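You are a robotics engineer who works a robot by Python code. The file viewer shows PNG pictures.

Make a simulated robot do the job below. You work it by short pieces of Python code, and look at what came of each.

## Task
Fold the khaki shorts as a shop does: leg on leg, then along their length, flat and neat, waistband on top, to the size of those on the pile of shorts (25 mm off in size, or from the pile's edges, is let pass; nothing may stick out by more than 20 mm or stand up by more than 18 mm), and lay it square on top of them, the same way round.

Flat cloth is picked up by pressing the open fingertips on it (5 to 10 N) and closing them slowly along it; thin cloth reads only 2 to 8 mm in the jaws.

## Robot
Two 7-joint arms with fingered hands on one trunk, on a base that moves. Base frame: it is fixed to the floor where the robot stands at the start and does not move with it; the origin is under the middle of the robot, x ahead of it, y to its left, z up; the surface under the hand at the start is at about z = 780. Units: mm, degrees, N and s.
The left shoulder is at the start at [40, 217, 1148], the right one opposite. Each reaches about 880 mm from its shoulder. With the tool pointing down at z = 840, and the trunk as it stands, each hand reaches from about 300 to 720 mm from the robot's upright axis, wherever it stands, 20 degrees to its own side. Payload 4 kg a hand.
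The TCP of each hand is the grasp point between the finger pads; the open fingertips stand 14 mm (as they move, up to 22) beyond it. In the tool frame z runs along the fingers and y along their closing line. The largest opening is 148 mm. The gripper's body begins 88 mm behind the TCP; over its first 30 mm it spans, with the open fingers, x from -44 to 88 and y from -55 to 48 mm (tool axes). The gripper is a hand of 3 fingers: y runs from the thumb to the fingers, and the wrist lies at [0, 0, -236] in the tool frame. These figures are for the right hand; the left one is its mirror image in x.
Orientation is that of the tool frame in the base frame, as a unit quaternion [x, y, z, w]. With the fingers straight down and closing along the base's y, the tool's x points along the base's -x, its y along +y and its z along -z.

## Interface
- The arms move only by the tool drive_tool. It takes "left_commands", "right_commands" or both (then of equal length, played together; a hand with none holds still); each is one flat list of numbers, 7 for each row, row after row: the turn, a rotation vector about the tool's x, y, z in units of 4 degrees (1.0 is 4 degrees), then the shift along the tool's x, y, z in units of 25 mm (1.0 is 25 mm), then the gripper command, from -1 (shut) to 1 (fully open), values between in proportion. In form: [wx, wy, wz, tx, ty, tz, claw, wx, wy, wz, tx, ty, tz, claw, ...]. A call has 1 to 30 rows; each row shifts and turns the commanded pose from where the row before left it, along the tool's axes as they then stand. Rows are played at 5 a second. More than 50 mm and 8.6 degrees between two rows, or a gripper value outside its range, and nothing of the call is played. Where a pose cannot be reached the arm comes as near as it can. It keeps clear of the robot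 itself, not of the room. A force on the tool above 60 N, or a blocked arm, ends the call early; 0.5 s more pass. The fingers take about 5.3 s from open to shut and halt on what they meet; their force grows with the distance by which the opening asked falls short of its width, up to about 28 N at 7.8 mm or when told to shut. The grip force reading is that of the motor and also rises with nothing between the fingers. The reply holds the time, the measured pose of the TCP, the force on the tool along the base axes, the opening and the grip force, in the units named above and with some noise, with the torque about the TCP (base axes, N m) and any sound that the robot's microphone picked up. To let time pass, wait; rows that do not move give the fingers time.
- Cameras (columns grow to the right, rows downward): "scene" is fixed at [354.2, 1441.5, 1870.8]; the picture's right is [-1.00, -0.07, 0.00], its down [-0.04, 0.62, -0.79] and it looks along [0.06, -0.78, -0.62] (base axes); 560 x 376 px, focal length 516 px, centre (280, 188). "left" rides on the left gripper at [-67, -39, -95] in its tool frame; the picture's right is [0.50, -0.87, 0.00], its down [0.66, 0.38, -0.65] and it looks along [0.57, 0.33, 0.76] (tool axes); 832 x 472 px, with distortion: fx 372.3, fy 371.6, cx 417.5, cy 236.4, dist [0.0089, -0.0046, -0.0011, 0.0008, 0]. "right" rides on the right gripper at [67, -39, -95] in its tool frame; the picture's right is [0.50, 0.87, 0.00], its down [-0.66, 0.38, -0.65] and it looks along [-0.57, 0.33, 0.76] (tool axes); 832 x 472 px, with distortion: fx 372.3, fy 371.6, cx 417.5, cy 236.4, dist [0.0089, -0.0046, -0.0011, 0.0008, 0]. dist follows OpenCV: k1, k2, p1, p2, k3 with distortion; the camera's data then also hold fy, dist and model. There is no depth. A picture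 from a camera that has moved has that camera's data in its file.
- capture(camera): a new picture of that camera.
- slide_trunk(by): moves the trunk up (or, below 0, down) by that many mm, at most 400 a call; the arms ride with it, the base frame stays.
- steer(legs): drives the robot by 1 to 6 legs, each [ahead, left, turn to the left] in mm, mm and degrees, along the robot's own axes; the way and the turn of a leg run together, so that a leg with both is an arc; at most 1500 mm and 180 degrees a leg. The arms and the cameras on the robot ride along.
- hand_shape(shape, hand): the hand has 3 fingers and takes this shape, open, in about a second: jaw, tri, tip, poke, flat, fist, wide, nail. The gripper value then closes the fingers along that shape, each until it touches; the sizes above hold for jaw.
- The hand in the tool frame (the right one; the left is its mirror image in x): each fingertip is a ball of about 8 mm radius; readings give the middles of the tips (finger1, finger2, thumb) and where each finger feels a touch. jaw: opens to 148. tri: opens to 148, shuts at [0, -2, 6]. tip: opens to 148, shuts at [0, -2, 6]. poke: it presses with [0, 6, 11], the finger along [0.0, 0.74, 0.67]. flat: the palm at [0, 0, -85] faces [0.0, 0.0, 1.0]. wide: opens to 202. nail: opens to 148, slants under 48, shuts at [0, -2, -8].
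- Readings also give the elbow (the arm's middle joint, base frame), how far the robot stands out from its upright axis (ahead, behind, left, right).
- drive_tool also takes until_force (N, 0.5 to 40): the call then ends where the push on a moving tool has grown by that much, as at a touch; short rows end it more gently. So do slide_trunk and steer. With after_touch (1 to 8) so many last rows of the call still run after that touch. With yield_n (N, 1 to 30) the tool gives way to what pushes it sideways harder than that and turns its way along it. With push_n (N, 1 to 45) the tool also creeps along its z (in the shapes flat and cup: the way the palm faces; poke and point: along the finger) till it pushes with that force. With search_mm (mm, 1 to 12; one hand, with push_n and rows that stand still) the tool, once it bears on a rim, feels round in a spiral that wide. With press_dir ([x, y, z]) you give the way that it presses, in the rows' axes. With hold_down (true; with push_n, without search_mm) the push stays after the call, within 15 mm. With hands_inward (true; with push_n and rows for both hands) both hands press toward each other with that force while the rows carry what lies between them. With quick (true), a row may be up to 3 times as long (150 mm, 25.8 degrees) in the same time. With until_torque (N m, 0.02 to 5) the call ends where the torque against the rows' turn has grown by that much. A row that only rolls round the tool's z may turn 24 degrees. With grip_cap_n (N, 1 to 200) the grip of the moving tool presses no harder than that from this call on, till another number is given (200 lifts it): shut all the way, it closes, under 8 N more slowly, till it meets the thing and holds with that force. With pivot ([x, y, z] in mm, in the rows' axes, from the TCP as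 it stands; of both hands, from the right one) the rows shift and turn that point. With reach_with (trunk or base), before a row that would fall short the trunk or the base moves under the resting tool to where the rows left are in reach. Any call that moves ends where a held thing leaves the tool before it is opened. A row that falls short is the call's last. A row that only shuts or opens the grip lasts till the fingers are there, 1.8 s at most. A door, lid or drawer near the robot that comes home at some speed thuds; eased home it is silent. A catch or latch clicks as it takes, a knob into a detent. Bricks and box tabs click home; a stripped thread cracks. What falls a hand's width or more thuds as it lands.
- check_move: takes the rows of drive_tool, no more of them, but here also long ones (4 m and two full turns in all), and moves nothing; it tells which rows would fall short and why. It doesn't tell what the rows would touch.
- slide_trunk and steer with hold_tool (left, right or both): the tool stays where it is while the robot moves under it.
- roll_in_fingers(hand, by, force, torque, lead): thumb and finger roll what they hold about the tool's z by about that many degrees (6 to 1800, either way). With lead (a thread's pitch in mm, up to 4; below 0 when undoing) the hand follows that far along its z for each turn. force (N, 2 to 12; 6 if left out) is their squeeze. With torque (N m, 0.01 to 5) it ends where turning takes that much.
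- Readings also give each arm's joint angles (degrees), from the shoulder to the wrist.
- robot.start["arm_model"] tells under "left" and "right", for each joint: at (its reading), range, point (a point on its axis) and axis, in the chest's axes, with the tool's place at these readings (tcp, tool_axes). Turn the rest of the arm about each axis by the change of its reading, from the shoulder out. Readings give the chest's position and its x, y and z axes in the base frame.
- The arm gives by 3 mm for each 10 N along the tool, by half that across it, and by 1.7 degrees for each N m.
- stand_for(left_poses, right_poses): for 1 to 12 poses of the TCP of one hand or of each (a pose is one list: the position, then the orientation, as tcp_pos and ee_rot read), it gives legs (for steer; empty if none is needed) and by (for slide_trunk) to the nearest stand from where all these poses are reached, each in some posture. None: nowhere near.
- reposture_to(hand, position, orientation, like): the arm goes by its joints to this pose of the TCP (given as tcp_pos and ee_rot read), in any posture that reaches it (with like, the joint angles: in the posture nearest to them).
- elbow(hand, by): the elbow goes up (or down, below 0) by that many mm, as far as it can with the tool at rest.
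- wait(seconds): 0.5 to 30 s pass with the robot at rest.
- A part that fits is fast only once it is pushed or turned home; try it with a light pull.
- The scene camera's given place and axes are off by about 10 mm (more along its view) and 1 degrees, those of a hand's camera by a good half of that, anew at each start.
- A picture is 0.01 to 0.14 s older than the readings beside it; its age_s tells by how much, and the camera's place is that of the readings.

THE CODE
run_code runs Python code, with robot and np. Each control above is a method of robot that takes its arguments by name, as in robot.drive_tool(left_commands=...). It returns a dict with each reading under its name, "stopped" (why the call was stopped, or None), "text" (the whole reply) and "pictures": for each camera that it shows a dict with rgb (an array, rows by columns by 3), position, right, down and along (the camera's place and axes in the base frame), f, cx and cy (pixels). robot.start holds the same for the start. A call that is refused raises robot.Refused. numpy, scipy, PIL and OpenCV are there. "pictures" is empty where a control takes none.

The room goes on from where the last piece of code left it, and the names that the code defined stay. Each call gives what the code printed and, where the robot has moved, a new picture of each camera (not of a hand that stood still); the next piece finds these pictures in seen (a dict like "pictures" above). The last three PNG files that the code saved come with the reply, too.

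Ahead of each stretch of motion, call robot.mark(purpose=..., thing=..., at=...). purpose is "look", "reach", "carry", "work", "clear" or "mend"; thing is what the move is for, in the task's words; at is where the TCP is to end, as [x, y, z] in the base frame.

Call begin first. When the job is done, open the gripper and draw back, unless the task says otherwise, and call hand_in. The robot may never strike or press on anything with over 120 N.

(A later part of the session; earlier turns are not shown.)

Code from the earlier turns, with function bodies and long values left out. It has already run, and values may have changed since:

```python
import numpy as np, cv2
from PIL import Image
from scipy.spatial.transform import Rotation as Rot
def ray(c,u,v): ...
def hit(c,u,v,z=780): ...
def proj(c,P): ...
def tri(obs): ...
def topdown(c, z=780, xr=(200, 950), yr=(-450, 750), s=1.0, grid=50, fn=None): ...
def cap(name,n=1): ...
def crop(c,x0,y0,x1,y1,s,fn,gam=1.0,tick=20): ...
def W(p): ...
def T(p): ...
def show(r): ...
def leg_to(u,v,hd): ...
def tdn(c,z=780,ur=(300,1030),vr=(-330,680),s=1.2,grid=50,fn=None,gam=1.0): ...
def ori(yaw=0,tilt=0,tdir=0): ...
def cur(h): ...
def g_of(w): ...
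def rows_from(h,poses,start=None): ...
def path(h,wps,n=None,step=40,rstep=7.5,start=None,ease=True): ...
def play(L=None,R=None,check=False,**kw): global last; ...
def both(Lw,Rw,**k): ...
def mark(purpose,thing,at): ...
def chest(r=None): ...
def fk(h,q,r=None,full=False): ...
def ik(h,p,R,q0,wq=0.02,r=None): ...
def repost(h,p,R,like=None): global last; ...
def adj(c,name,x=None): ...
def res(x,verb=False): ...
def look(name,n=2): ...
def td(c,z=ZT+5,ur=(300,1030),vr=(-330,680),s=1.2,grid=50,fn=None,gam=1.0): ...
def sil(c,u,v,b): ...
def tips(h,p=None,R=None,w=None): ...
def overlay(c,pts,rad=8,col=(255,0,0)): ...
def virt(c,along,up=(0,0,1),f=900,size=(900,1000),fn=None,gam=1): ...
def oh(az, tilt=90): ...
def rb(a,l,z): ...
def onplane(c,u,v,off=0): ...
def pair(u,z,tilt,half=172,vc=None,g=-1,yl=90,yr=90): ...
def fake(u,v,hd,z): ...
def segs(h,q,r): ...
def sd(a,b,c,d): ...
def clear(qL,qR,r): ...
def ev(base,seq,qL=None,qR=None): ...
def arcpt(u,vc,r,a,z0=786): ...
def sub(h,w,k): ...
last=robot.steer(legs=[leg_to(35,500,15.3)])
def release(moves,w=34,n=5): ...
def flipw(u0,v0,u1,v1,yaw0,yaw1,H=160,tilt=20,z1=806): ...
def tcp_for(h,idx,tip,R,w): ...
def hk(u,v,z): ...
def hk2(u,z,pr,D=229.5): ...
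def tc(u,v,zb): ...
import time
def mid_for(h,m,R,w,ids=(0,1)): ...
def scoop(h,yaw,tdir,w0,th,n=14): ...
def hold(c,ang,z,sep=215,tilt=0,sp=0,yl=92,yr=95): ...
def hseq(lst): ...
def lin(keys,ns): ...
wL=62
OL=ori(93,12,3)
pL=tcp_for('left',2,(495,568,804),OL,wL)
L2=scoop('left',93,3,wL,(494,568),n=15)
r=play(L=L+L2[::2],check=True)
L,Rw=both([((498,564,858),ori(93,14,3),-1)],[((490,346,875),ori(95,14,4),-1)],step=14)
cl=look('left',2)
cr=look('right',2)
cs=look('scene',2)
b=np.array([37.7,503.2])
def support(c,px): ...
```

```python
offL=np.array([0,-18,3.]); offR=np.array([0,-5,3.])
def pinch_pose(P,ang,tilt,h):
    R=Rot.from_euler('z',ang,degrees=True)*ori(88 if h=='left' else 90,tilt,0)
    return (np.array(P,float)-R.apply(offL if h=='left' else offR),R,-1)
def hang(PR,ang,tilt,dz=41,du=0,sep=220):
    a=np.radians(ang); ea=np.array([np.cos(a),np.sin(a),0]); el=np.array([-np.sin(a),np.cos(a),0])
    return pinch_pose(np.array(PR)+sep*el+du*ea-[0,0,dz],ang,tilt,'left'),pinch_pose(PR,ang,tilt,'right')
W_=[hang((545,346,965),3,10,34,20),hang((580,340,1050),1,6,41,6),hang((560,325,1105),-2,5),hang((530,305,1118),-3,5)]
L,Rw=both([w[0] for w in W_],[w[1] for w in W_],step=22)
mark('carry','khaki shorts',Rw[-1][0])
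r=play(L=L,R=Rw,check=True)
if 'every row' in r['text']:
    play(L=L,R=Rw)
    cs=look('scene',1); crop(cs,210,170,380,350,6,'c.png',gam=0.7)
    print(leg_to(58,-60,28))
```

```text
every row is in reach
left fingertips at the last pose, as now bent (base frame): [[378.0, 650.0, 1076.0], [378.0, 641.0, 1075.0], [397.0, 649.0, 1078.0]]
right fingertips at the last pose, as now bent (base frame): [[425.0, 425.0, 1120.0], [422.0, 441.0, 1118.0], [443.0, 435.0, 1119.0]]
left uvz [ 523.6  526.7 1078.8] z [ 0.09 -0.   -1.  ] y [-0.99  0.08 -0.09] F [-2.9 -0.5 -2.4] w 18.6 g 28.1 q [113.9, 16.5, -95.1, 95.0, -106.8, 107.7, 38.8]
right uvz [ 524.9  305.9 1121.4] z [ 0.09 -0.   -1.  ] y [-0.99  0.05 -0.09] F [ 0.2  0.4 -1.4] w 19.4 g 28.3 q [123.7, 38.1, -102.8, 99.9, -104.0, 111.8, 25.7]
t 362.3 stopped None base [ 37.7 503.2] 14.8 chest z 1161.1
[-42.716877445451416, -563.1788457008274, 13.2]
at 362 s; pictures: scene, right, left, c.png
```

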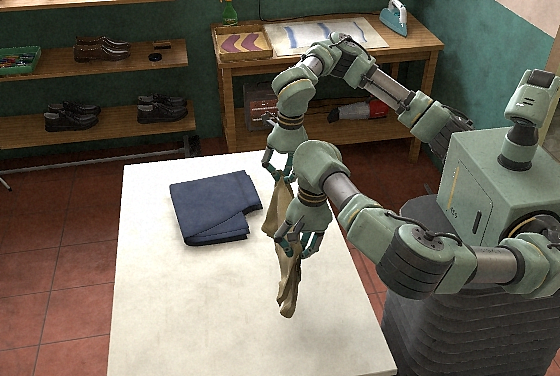

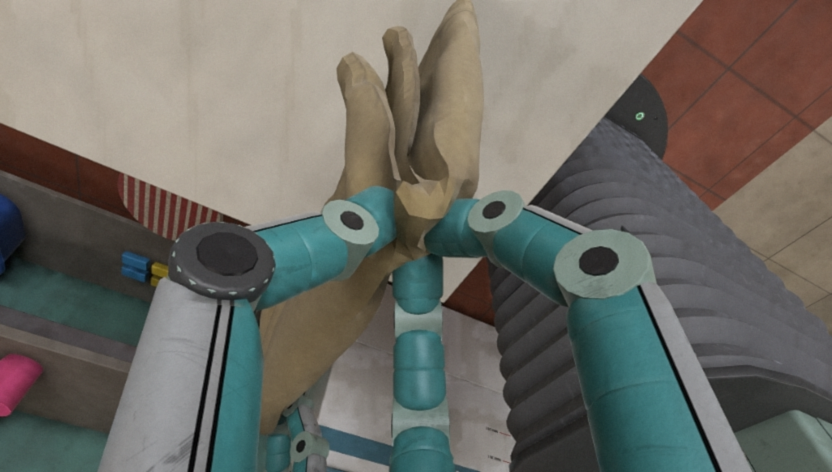

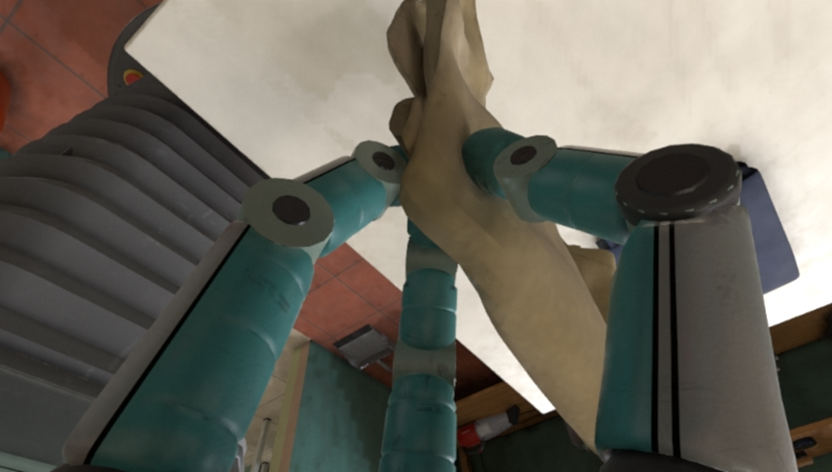

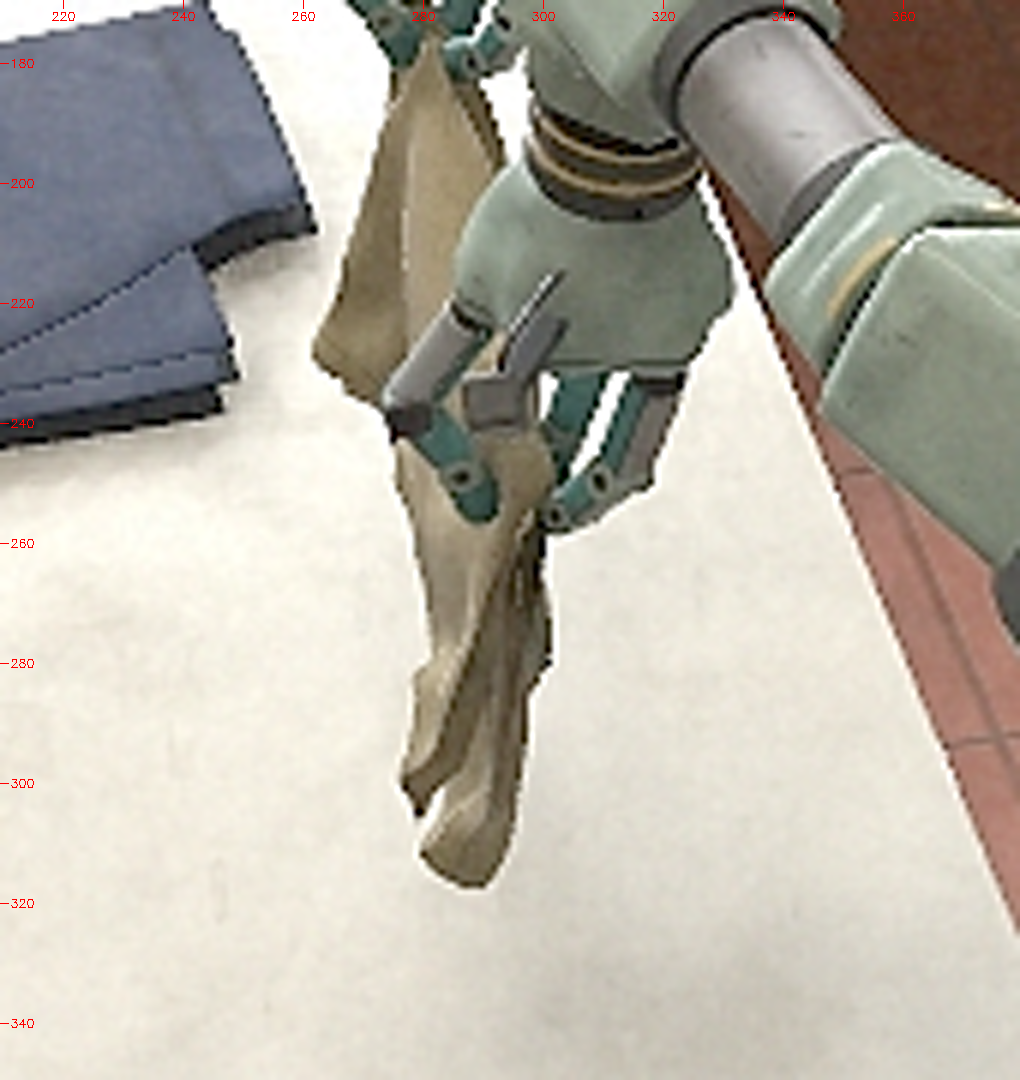

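```python
mark('carry','khaki shorts',(578,-140,1121))
last=robot.steer(legs=[leg_to(56,-62,28)]); show(last)
time.sleep(1.5)
cs=look('scene',1); cl=look('left',1); cr=look('right',1)
crop(overlay(cs,list(tips('left'))+list(tips('right'))),150,60,330,260,5.5,'c.png',gam=0.7)
td(cl,z=806,ur=(480,880),vr=(-230,200),s=2.2,fn='a.png',grid=20,gam=0.7)
td(cr,z=806,ur=(480,880),vr=(-230,200),s=2.2,fn='b.png',grid=20,gam=0.7)
```

```text
left uvz [ 522.2   74.6 1079.2] z [ 0.09  0.02 -1.  ] y [-0.98 -0.15 -0.09] F [-3.1 -0.7 -2.5] w 18.6 g 28.1 q [113.9, 16.6, -95.0, 95.0, -106.6, 107.7, 38.7]
right uvz [ 575.3 -140.2 1121.2] z [ 0.09  0.02 -1.  ] y [-0.98 -0.18 -0.09] F [ 0.1  0.1 -1.1] w 19.4 g 27.9 q [123.7, 38.1, -102.8, 100.0, -104.1, 111.8, 25.8]
t 366.5 stopped None base [ 57.9 -62.2] 27.8 chest z 1161.1
at 366 s; pictures: scene, right, left, c.png, a.png, b.png
```

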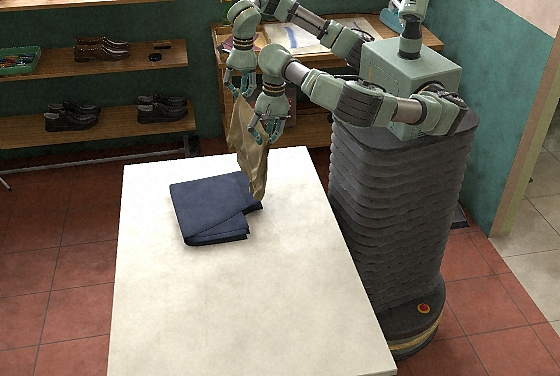

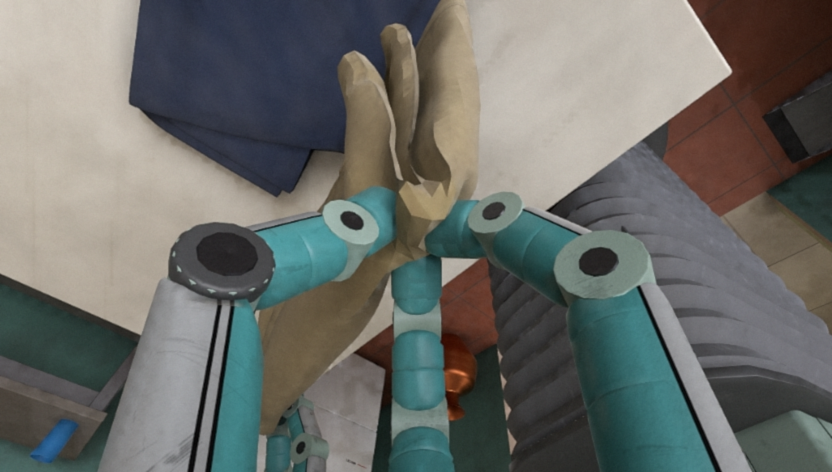

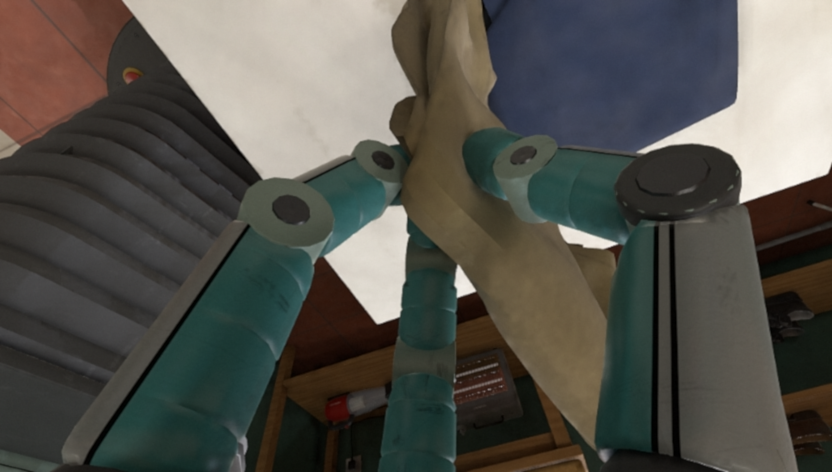

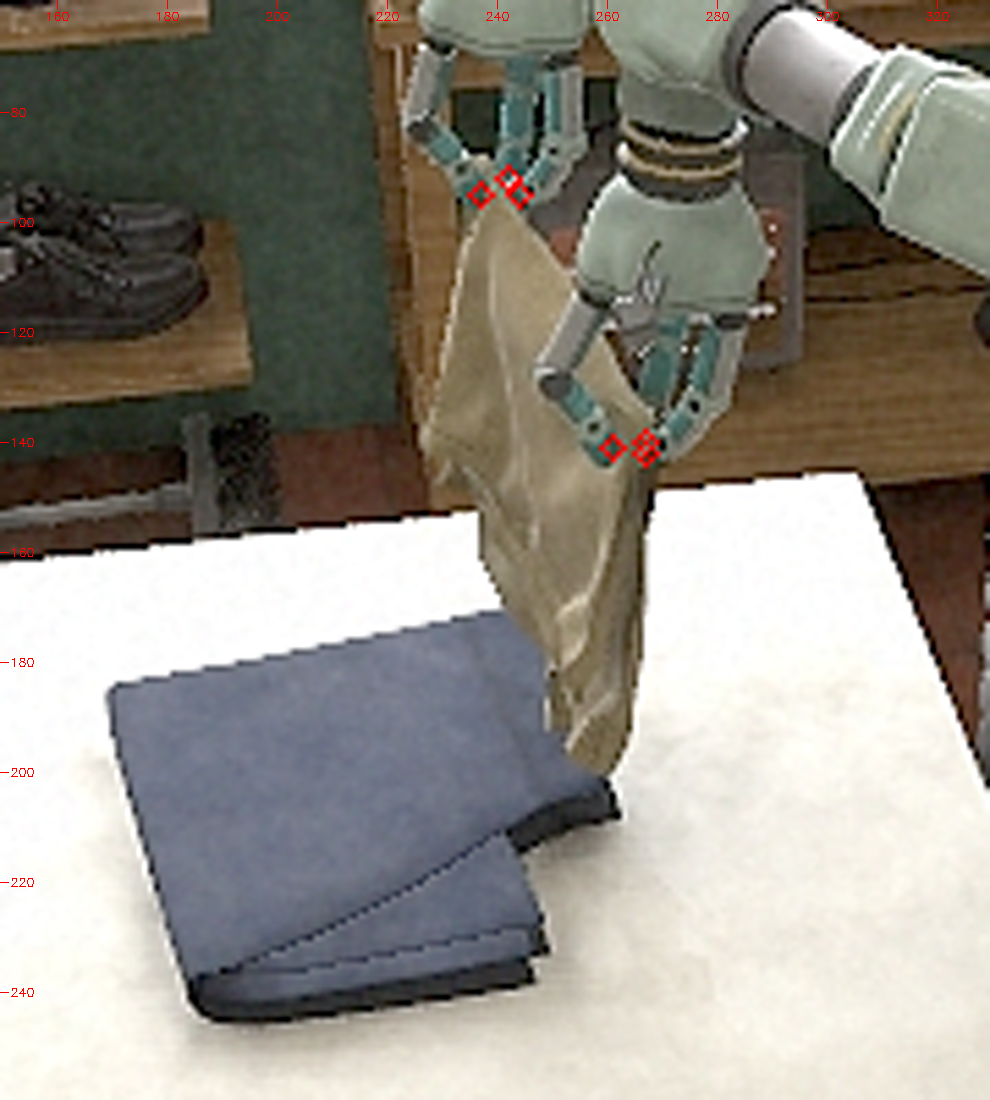

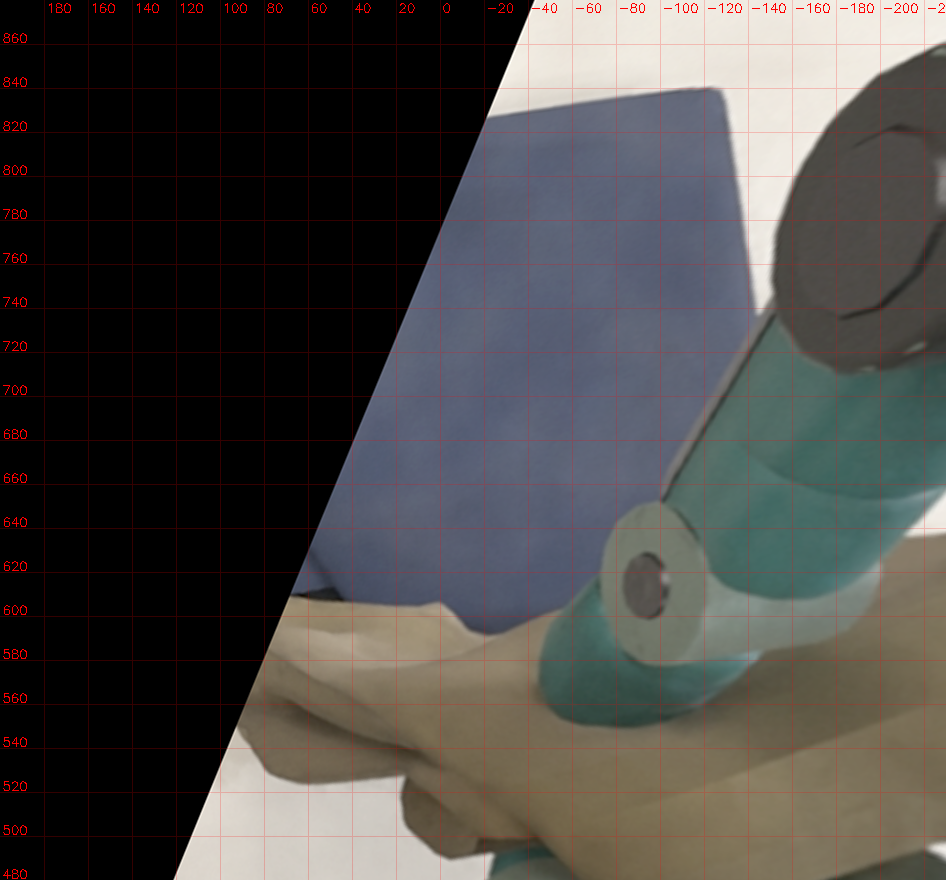

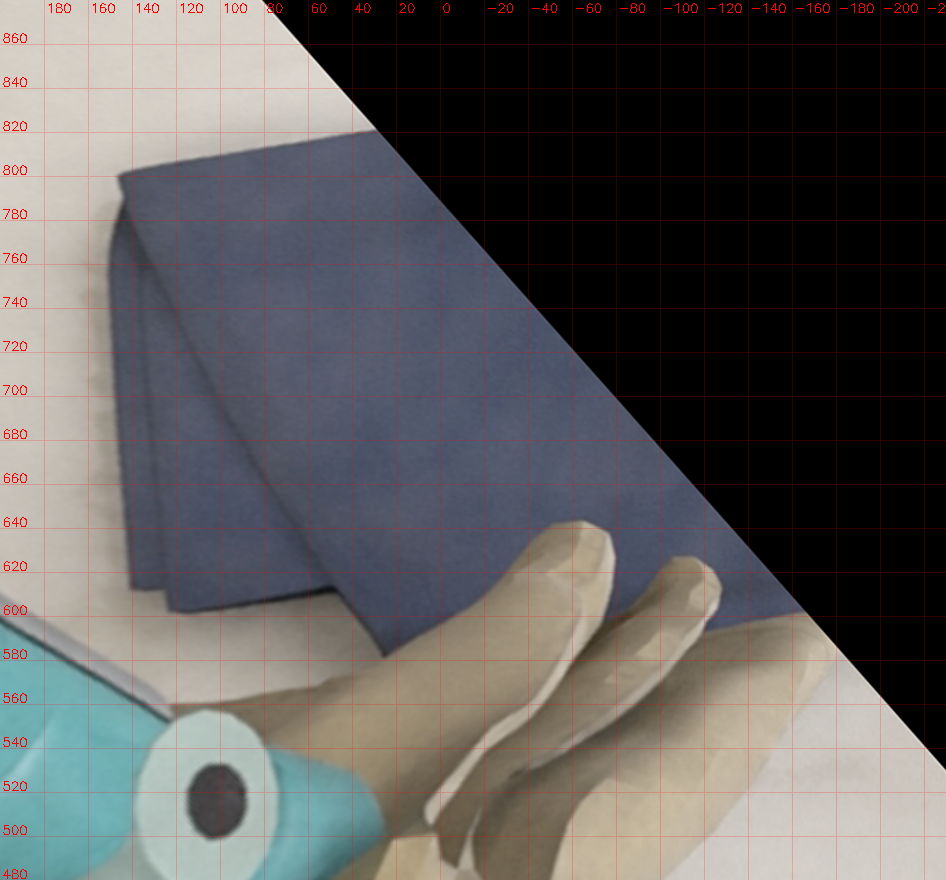

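```python
time.sleep(2); cs=look('scene',1); cl=look('left',1); cr=look('right',1)
O_=np.array([579,-173.]); ea=np.array([np.cos(np.radians(10)),np.sin(np.radians(10))]); el=np.array([-ea[1],ea[0]])
def al(P): d=np.array(P[:2])-O_; return np.round([d@ea,d@el]+([P[2]] if len(P)>2 else []))
def PA(a,l,z): return np.r_[O_+a*ea+l*el,z]
crop(cs,215,85,285,215,8.5,'c.png',gam=0.7,tick=10)
crop(cr,320,0,520,140,5,'a.png',gam=0.7,tick=20)
crop(cl,360,0,540,140,5,'b.png',gam=0.7,tick=20)
for h,o in (('left',offL),('right',offR)):
    p,R=cur(h); print(h,al(p+R.apply(o)))
for z in (845,855,865,875,885): print(z,al(hit(cs,237.5,162,z)),al(hit(cr,462,-2,z)),al(hit(cs,259,200.5,z)),al(hit(cs,252,196,z)))
```

```text
left [   5.  253. 1078.]
right [   7.   33. 1119.]
845 [ 23.   5. 845.] [ 10. -11. 845.] [ 19. 230. 845.] [ 33. 201. 845.]
855 [ 26.  19. 855.] [ 11. -12. 855.] [ 23. 242. 855.] [ 36. 213. 855.]
865 [ 30.  32. 865.] [ 12. -13. 865.] [ 26. 253. 865.] [ 40. 225. 865.]
875 [ 33.  46. 875.] [ 12. -13. 875.] [ 30. 265. 875.] [ 43. 237. 875.]
885 [ 37.  60. 885.] [ 13. -14. 885.] [ 34. 277. 885.] [ 47. 249. 885.]
at 366 s; pictures: c.png, a.png, b.png
```

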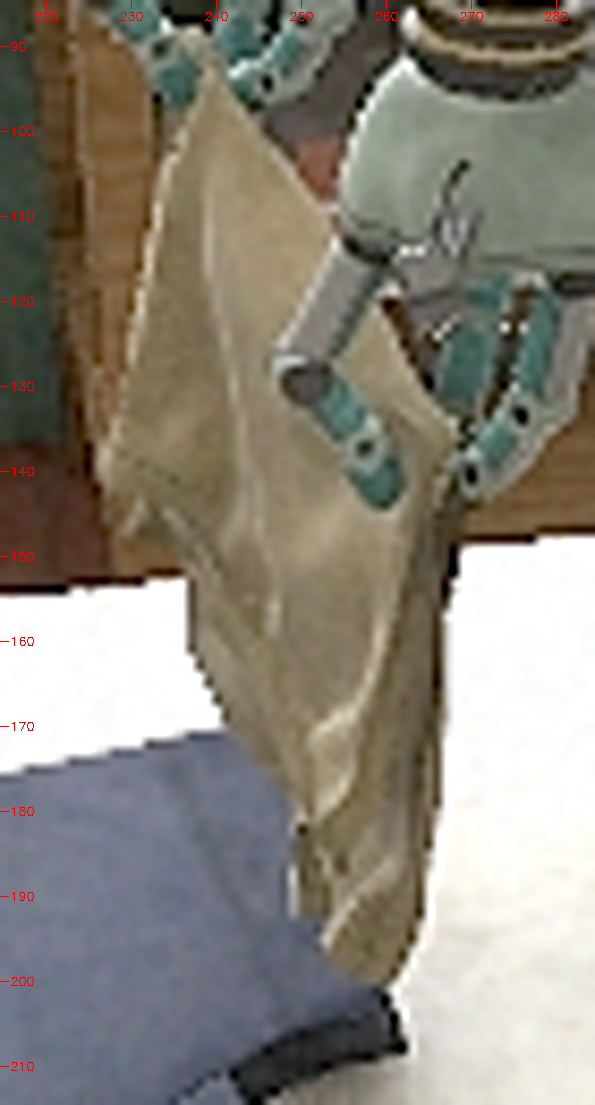

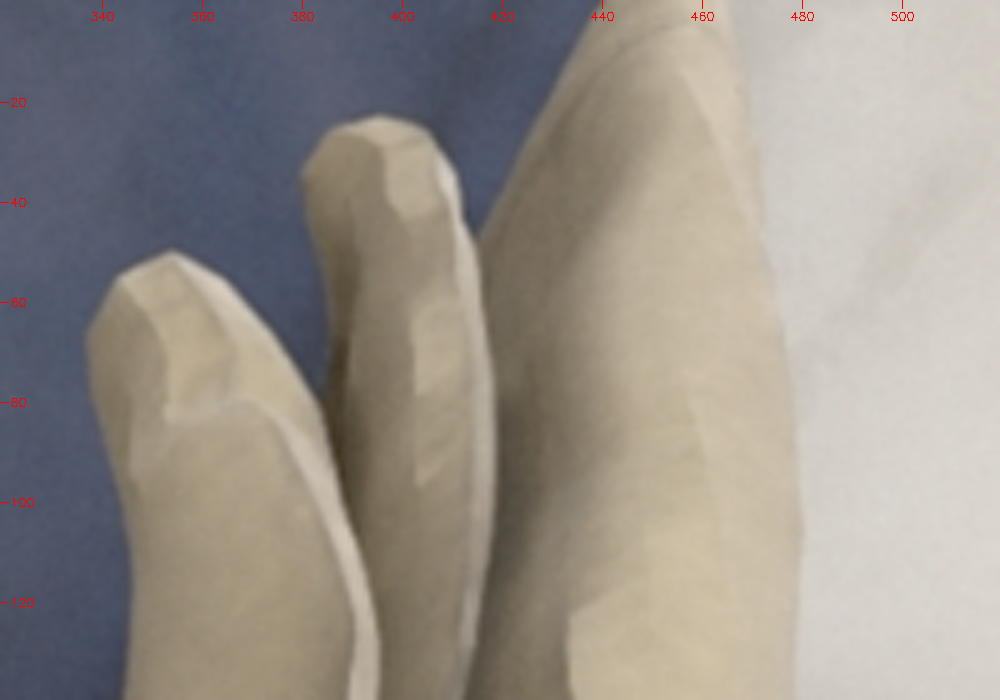

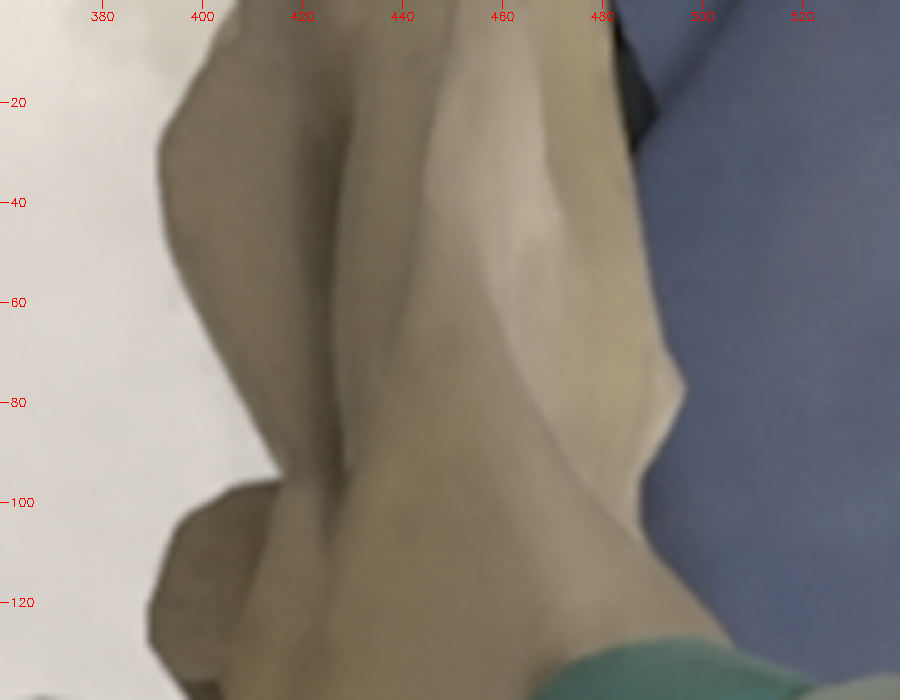

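```python
AR,AL_=256,233; LAT=20; z0=808
def lay(s,x,tilt,lat=LAT,zend=832):
    zR=max(zend,z0+AR-s+3); zL=max(zend,z0+AL_-s+3); xL=x-max(0,s-(AL_+z0+3-zend))
    return pinch_pose(PA(xL,lat+220,zL),10,tilt,'left'),pinch_pose(PA(x,lat,zR),10,tilt,'right')
a=lay(-12,-95,0)
L,Rw=path('left',[a[0]],n=9),path('right',[a[1]],n=9)
K=[(-12,-95,0),(0,-92,0),(50,-46,0),(85,2,0),(100,32,0),(115,72,1),(135,108,3),(180,162,9),(222,218,15),(235,234,17)]
P=[lay(*k) for k in lin(K,(1,3,3,2,2,2,3,4,2))]
L2=[p[0] for p in P]; R2=[p[1] for p in P]
r=play(L=L,R=Rw,check=True); r2=play(L=L[2::3]+L2,R=Rw[2::3]+R2,check=True)
for t in (13,17,21):
    e=lay(235,256,t); print(t); play(L=L[2::3]+L2[::2]+[e[0]],R=Rw[2::3]+R2[::2]+[e[1]],check=True)
```

```text
every row is in reach
left fingertips at the last pose, as now bent (base frame): [[406.0, 161.0, 1055.0], [409.0, 153.0, 1054.0], [425.0, 165.0, 1056.0]]
right fingertips at the last pose, as now bent (base frame): [[504.0, -48.0, 1081.0], [498.0, -33.0, 1078.0], [518.0, -34.0, 1078.0]]
every row is in reach
left fingertips at the last pose, as now bent (base frame): [[685.0, 291.0, 828.0], [687.0, 283.0, 827.0], [703.0, 294.0, 835.0]]
right fingertips at the last pose, as now bent (base frame): [[801.0, 92.0, 831.0], [796.0, 107.0, 829.0], [816.0, 105.0, 834.0]]
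13
left hand would fall short: row 15 (row 15: the arm is stretched; short by 10.0 mm and 1.0 degrees; no clear posture reaches the last pose from here; it does with the base 100.0 mm ahead and 0.0 to the left; it does with the tool turned by [12.0, -28.0, 0.0] degrees about the base axes; with reach_with the robot looks for a place from which the rows are in reach)
left fingertips at the last pose, as now bent (base frame): [[704.0, 300.0, 829.0], [707.0, 292.0, 828.0], [723.0, 304.0, 834.0]]
right fingertips at the last pose, as now bent (base frame): [[821.0, 101.0, 832.0], [816.0, 116.0, 830.0], [836.0, 115.0, 833.0]]
17
every row is in reach
left fingertips at the last pose, as now bent (base frame): [[704.0, 300.0, 828.0], [707.0, 292.0, 827.0], [722.0, 304.0, 835.0]]
right fingertips at the last pose, as now bent (base frame): [[822.0, 101.0, 831.0], [816.0, 116.0, 829.0], [836.0, 115.0, 834.0]]
21
every row is in reach
left fingertips at the last pose, as now bent (base frame): [[705.0, 301.0, 828.0], [708.0, 292.0, 826.0], [722.0, 304.0, 836.0]]
right fingertips at the last pose, as now bent (base frame): [[822.0, 101.0, 830.0], [816.0, 116.0, 829.0], [836.0, 115.0, 834.0]]
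at 366 s; pictures: scene
```

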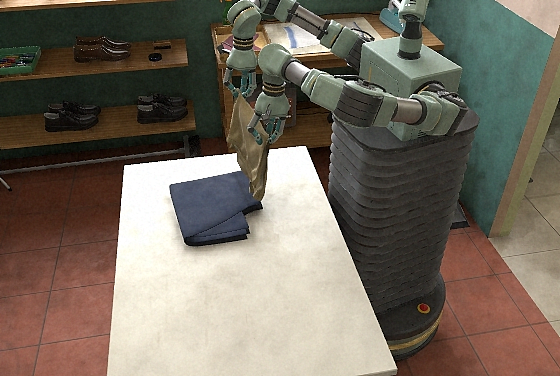

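```python
mark('carry','khaki shorts',Rw[-1][0])
play(L=L,R=Rw)
time.sleep(2); cs=look('scene',1); cl=look('left',1); cr=look('right',1)
crop(cs,235,85,325,225,7.5,'c.png',gam=0.7,tick=10)
```

```text
left uvz [ 425.5   44.8 1058.6] z [-0.  0. -1.] y [-0.99 -0.14  0.  ] F [-1.8 -0.6 -2.3] w 18.6 g 28.3 q [111.2, 17.5, -89.3, 112.4, -103.3, 107.9, 55.3]
right uvz [ 477.  -170.3 1081.9] z [ 0.01  0.   -1.  ] y [-0.98 -0.17 -0.01] F [ 0.1  0.1 -0.7] w 19.2 g 27.9 q [121.5, 46.6, -98.4, 121.8, -100.7, 111.2, 40.8]
t 368.8 stopped None base [ 57.9 -62.1] 27.8 chest z 1161.1
at 371 s; pictures: scene, right, left, c.png
```

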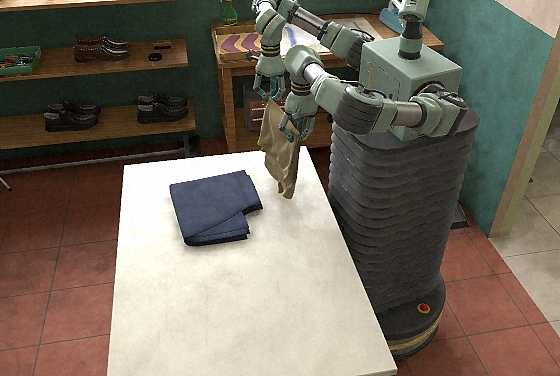

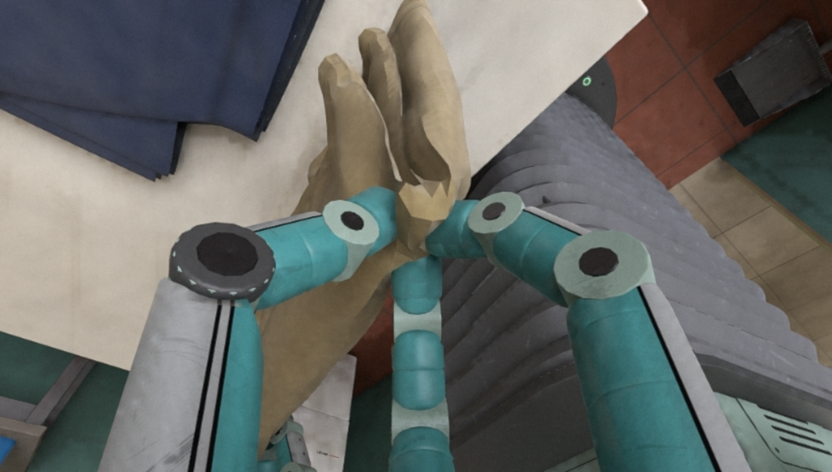

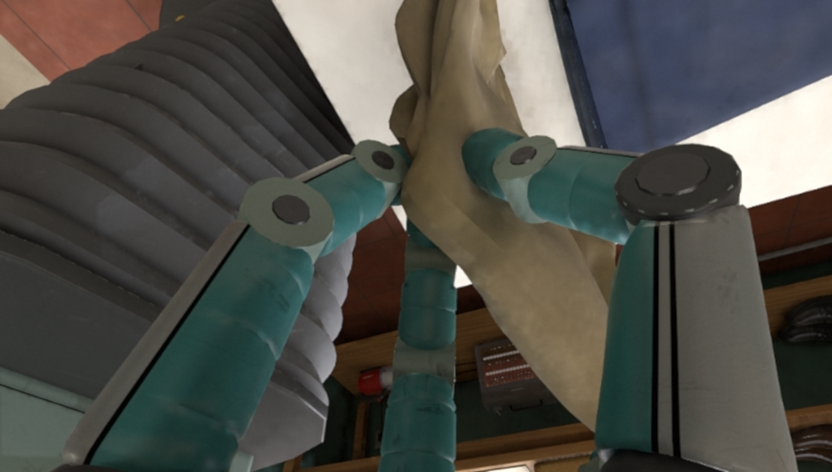

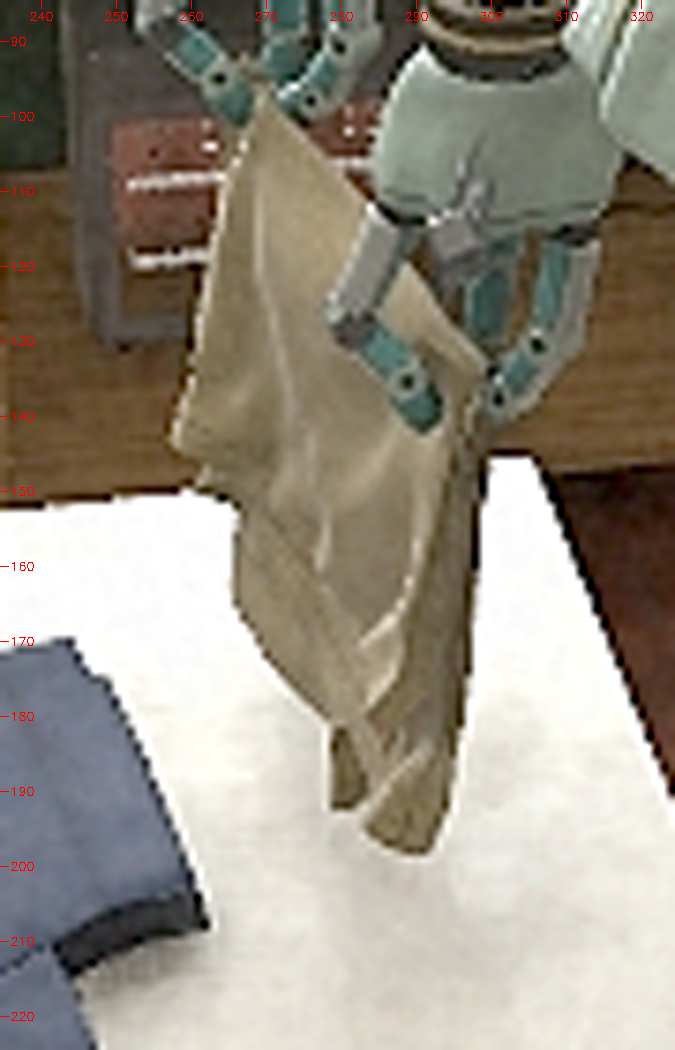

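```python
for z in (815,825,835,845): print(z,al(hit(cs,265.7,164.5,z)),al(hit(cr,416,-3,z)),al(hit(cs,280,192.5,z)))
print(al(tri([(cs,257.5,144),(cr,328,56)])[0]),al(tri([(cs,260.5,150),(cr,368,30)])[0]))
```

```text
815 [-77.  13. 815.] [-82.  -5. 815.] [-70. 180. 815.]
825 [-73.  27. 825.] [-81.  -6. 825.] [-65. 192. 825.]
835 [-69.  40. 835.] [-80.  -8. 835.] [-61. 204. 835.]
845 [-64.  53. 845.] [-80.  -9. 845.] [-57. 216. 845.]
[-42.  37. 924.] [-58.  20. 886.]
at 371 s; pictures: none, as the robot has not moved
```

```python
LAT=25
P=[lay(*k,lat=LAT) for k in lin(K,(1,3,3,2,2,2,3,4,2))]
L2=[p[0] for p in P]; R2=[p[1] for p in P]
mark('carry','khaki shorts',R2[-1][0])
play(L=L2[:13],R=R2[:13])
cs=look('scene',1); cl=look('left',1); cr=look('right',1)
crop(cs,165,125,285,250,8,'c.png',gam=0.7,tick=10)
```

```text
left uvz [624.6  84.7 911.2] z [ 0.05  0.01 -1.  ] y [-0.99 -0.14 -0.05] F [-3.6 -1.5 -2.6] w 18.6 g 27.9 q [95.6, 7.8, -103.0, 69.3, -111.4, 94.2, 27.1]
right uvz [ 674.3 -130.1  933.6] z [ 0.04  0.01 -1.  ] y [-0.98 -0.17 -0.04] F [-0.8 -0.4 -0.1] w 19.2 g 28.1 q [100.4, 32.6, -106.3, 81.7, -110.5, 94.6, 22.2]
t 374.3 stopped None base [ 57.9 -62.1] 27.8 chest z 1161.1
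at 374 s; pictures: scene, right, left, c.png
```

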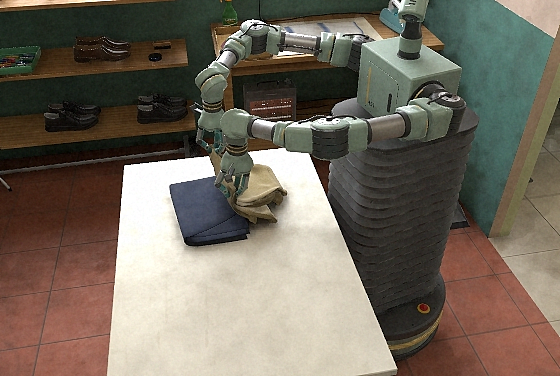

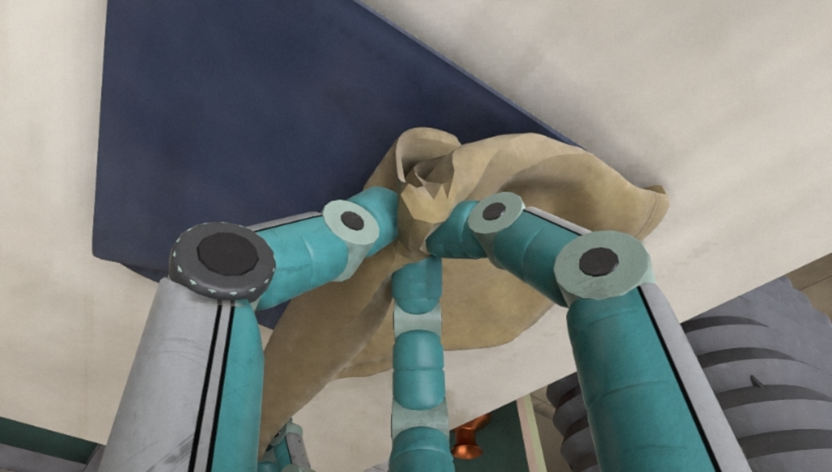

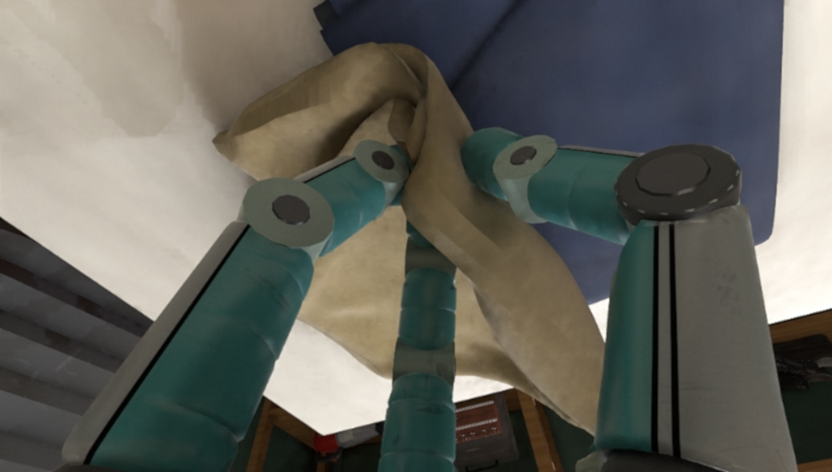

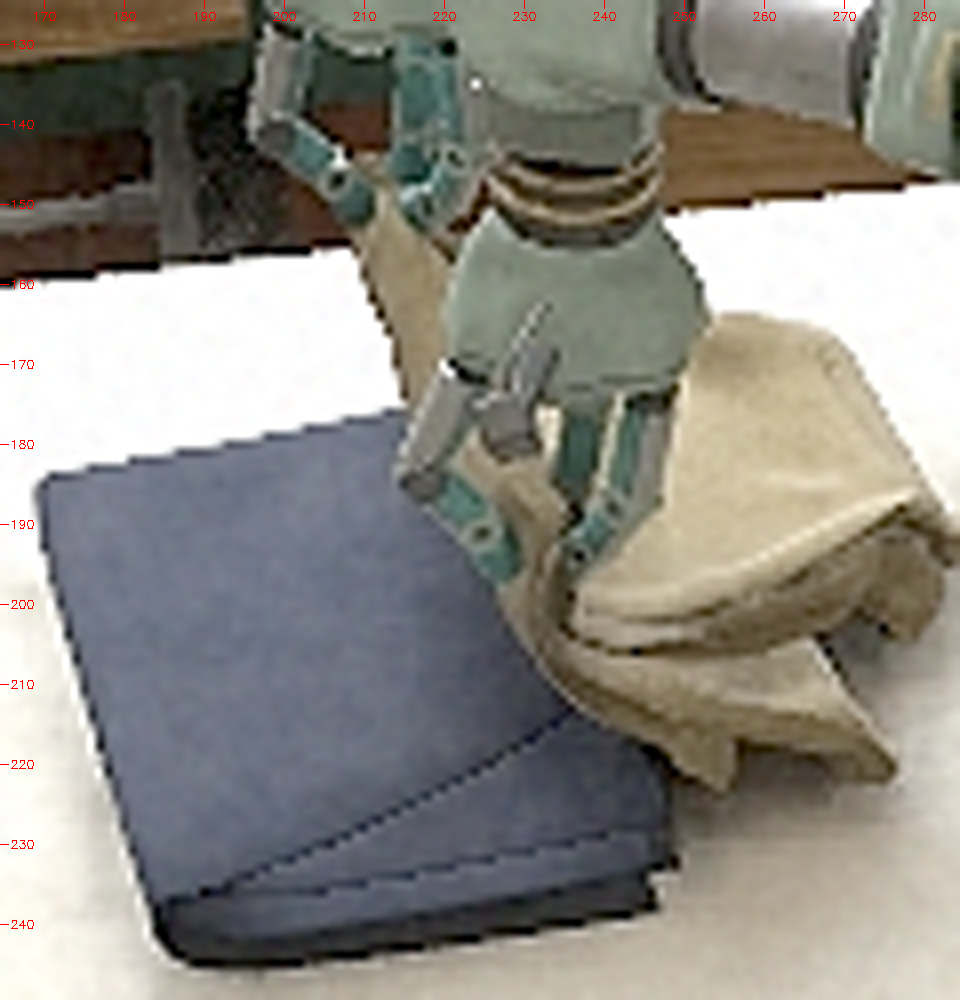

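```python
mark('carry','khaki shorts',R2[-1][0])
P=[lay(*k,lat=LAT) for k in lin(K[6:],(4,4,3))]
play(L=[p[0] for p in P],R=[p[1] for p in P])
cs=look('scene',3); cl=look('left',2); cr=look('right',2)
crop(cs,155,135,285,255,8,'c.png',gam=0.7,tick=10)
td(cs,z=822,ur=(500,880),vr=(-230,200),s=2.2,fn='a.png',grid=20,gam=0.7)
td(cr,z=822,ur=(500,880),vr=(-230,200),s=2.2,fn='b.png',grid=20,gam=0.7)
```

```text
left uvz [727.  101.9 833.7] z [ 0.3   0.05 -0.95] y [-0.94 -0.14 -0.3 ] F [-5.7 -1.7  3. ] w 18.6 g 28.3 q [84.6, -1.3, -103.6, 43.4, -117.8, 75.4, 23.1]
right uvz [ 799.2 -108.   839.1] z [ 0.29  0.05 -0.96] y [-0.94 -0.17 -0.29] F [-5.5 -1.1  9.2] w 19.2 g 27.5 q [85.6, 20.9, -102.5, 50.7, -114.9, 73.2, 15.7]
t 377.2 stopped None base [ 57.8 -62.1] 27.8 chest z 1161.2
at 377 s; pictures: scene, right, left, c.png, a.png, b.png
```

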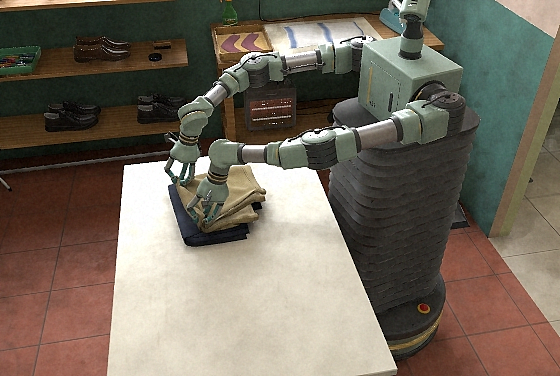

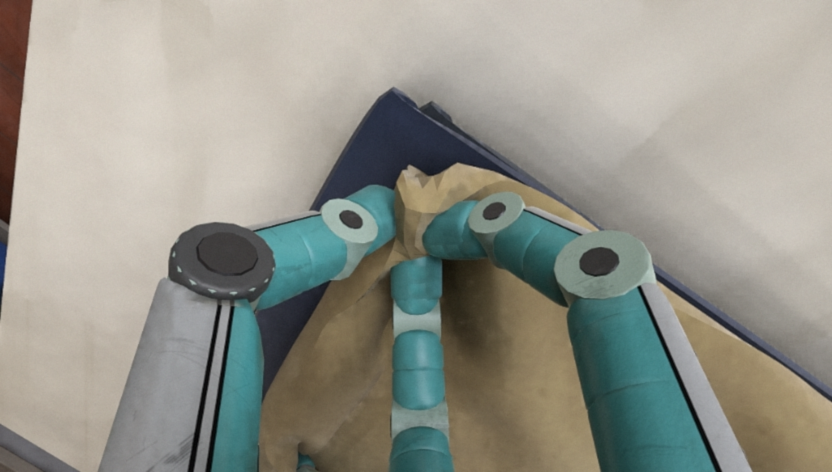

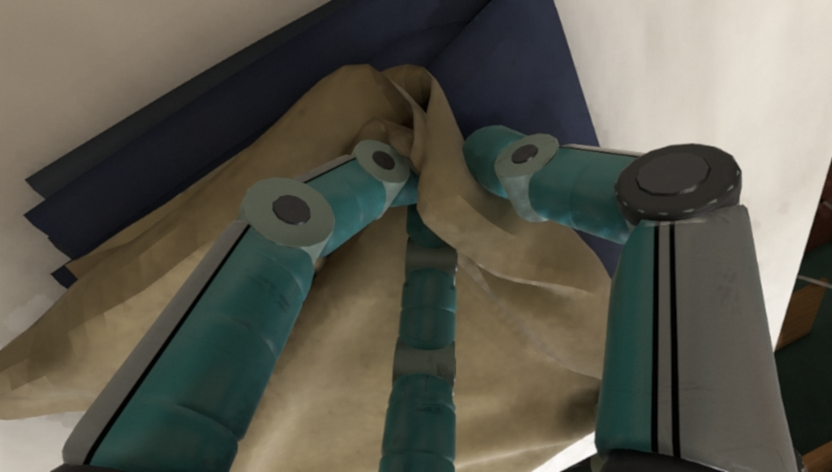

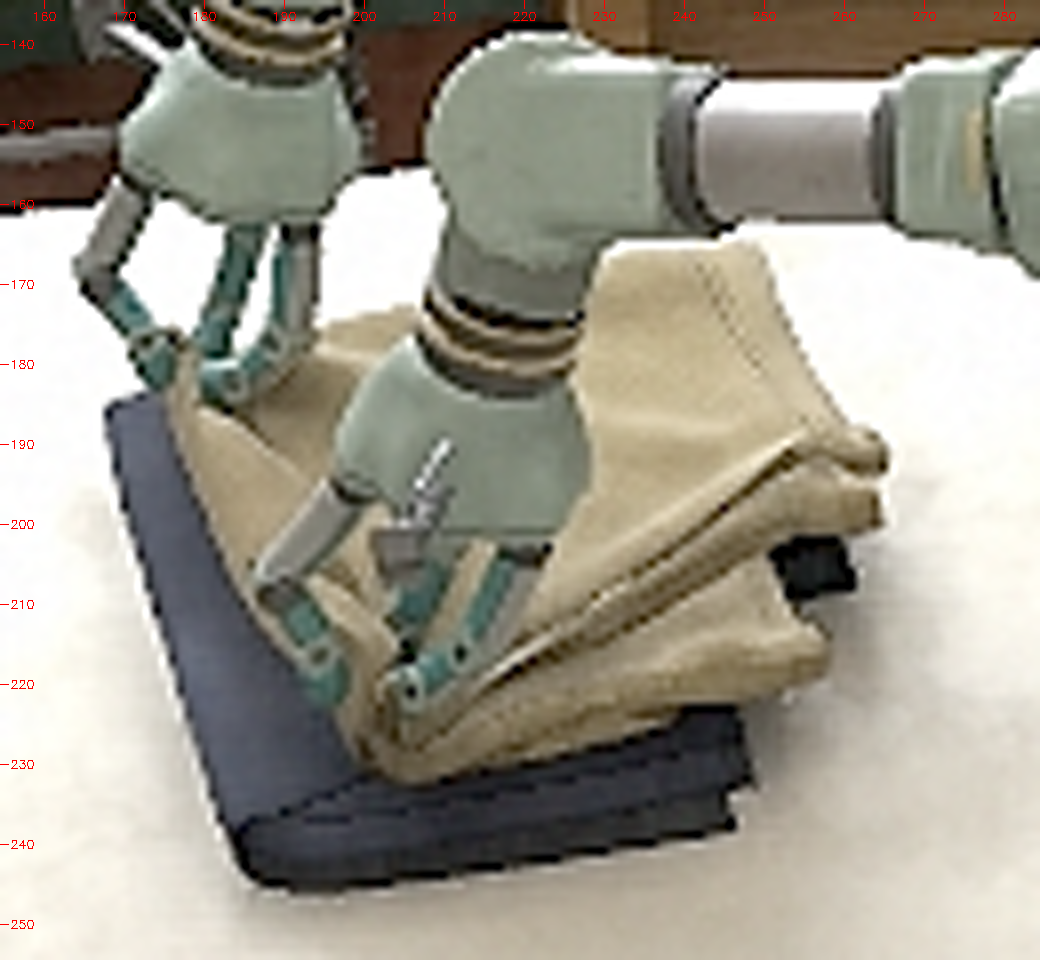

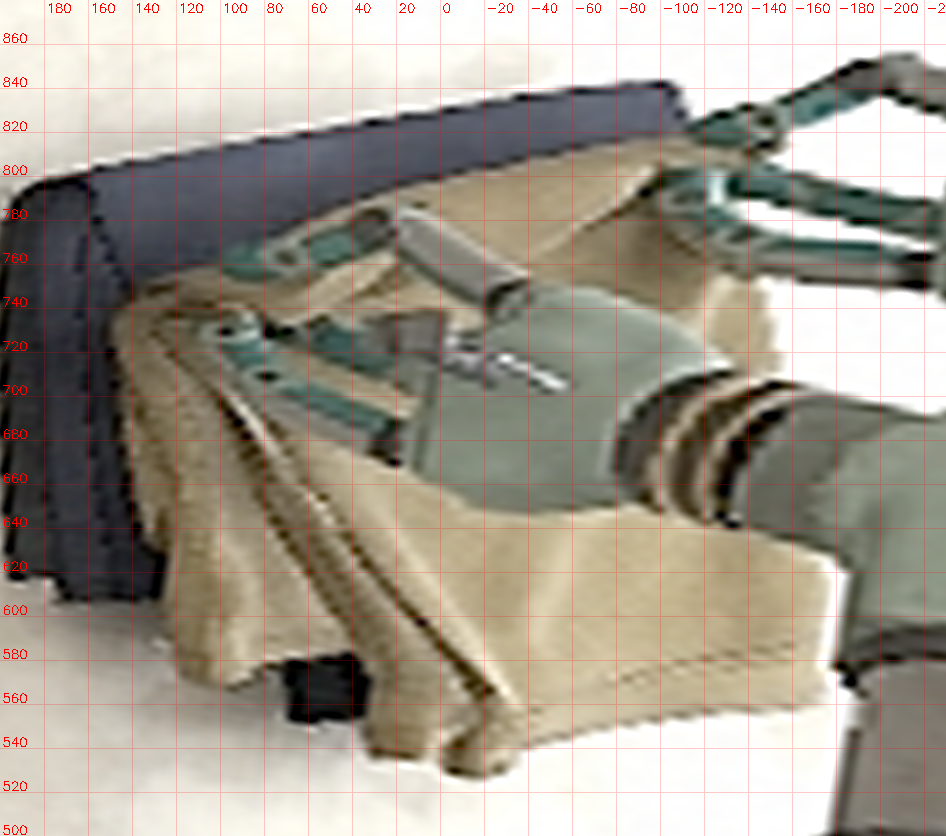

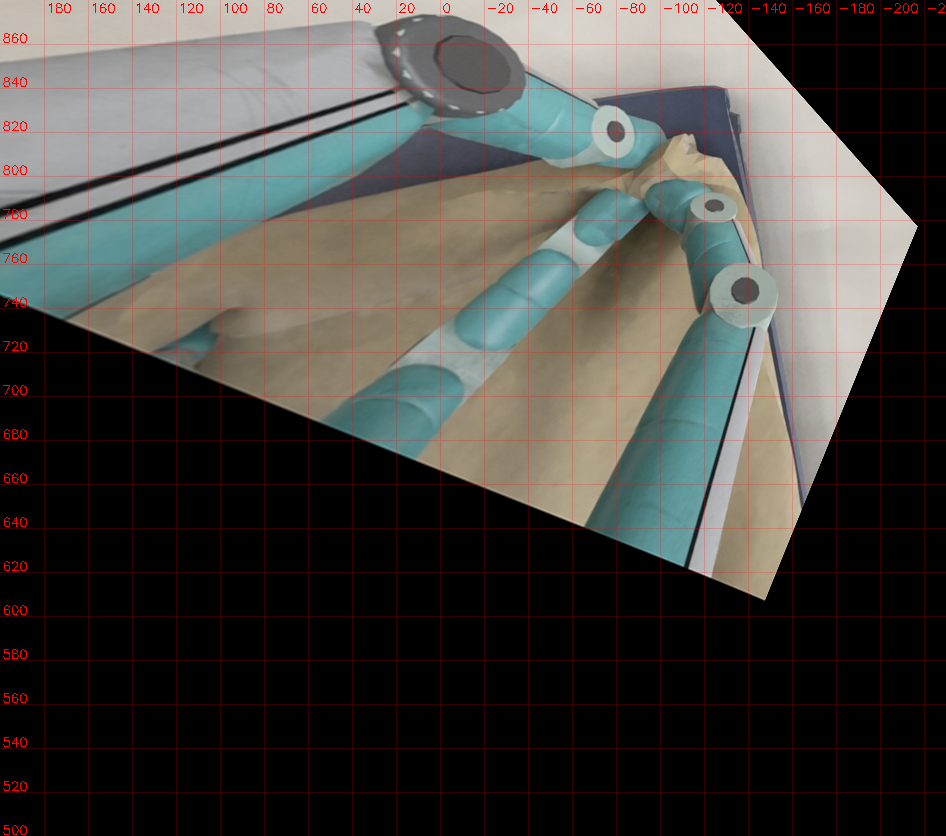

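```python
def fin(xR,xL,zR,zL,tilt,lat=25): return pinch_pose(PA(xL,lat+220,zL),10,tilt,'left'),pinch_pose(PA(xR,lat,zR),10,tilt,'right')
P=[fin(234,211,844,840,17),fin(238,215,846,841,17),fin(244,221,846,841,17),fin(250,227,846,841,17.5),fin(254,231,845,840,18)]
mark('carry','khaki shorts',P[-1][1][0])
play(L=[p[0] for p in P],R=[p[1] for p in P])
cs=look('scene',3); cl=look('left',2); cr=look('right',2)
crop(cs,155,135,285,255,8,'c.png',gam=0.7,tick=10)
td(cs,z=830,ur=(500,880),vr=(-230,200),s=2.2,fn='a.png',grid=20,gam=0.7)
td(cl,z=815,ur=(500,880),vr=(-230,200),s=2.2,fn='b.png',grid=20,gam=0.7)
```

```text
left uvz [747.4 105.6 835. ] z [ 0.3   0.05 -0.95] y [-0.94 -0.13 -0.3 ] F [-5.4 -1.8  0.2] w 18.6 g 27.9 q [83.5, -6.6, -102.4, 29.6, -114.8, 75.2, 13.2]
right uvz [ 820.3 -105.2  842.1] z [ 0.3   0.05 -0.95] y [-0.94 -0.17 -0.31] F [-3.8 -1.3  2.6] w 19.2 g 27.6 q [85.1, 17.0, -101.7, 41.3, -113.0, 73.1, 10.0]
t 378.8 stopped None base [ 57.9 -62.1] 27.8 chest z 1161.1
at 380 s; pictures: scene, right, left, c.png, a.png, b.png
```

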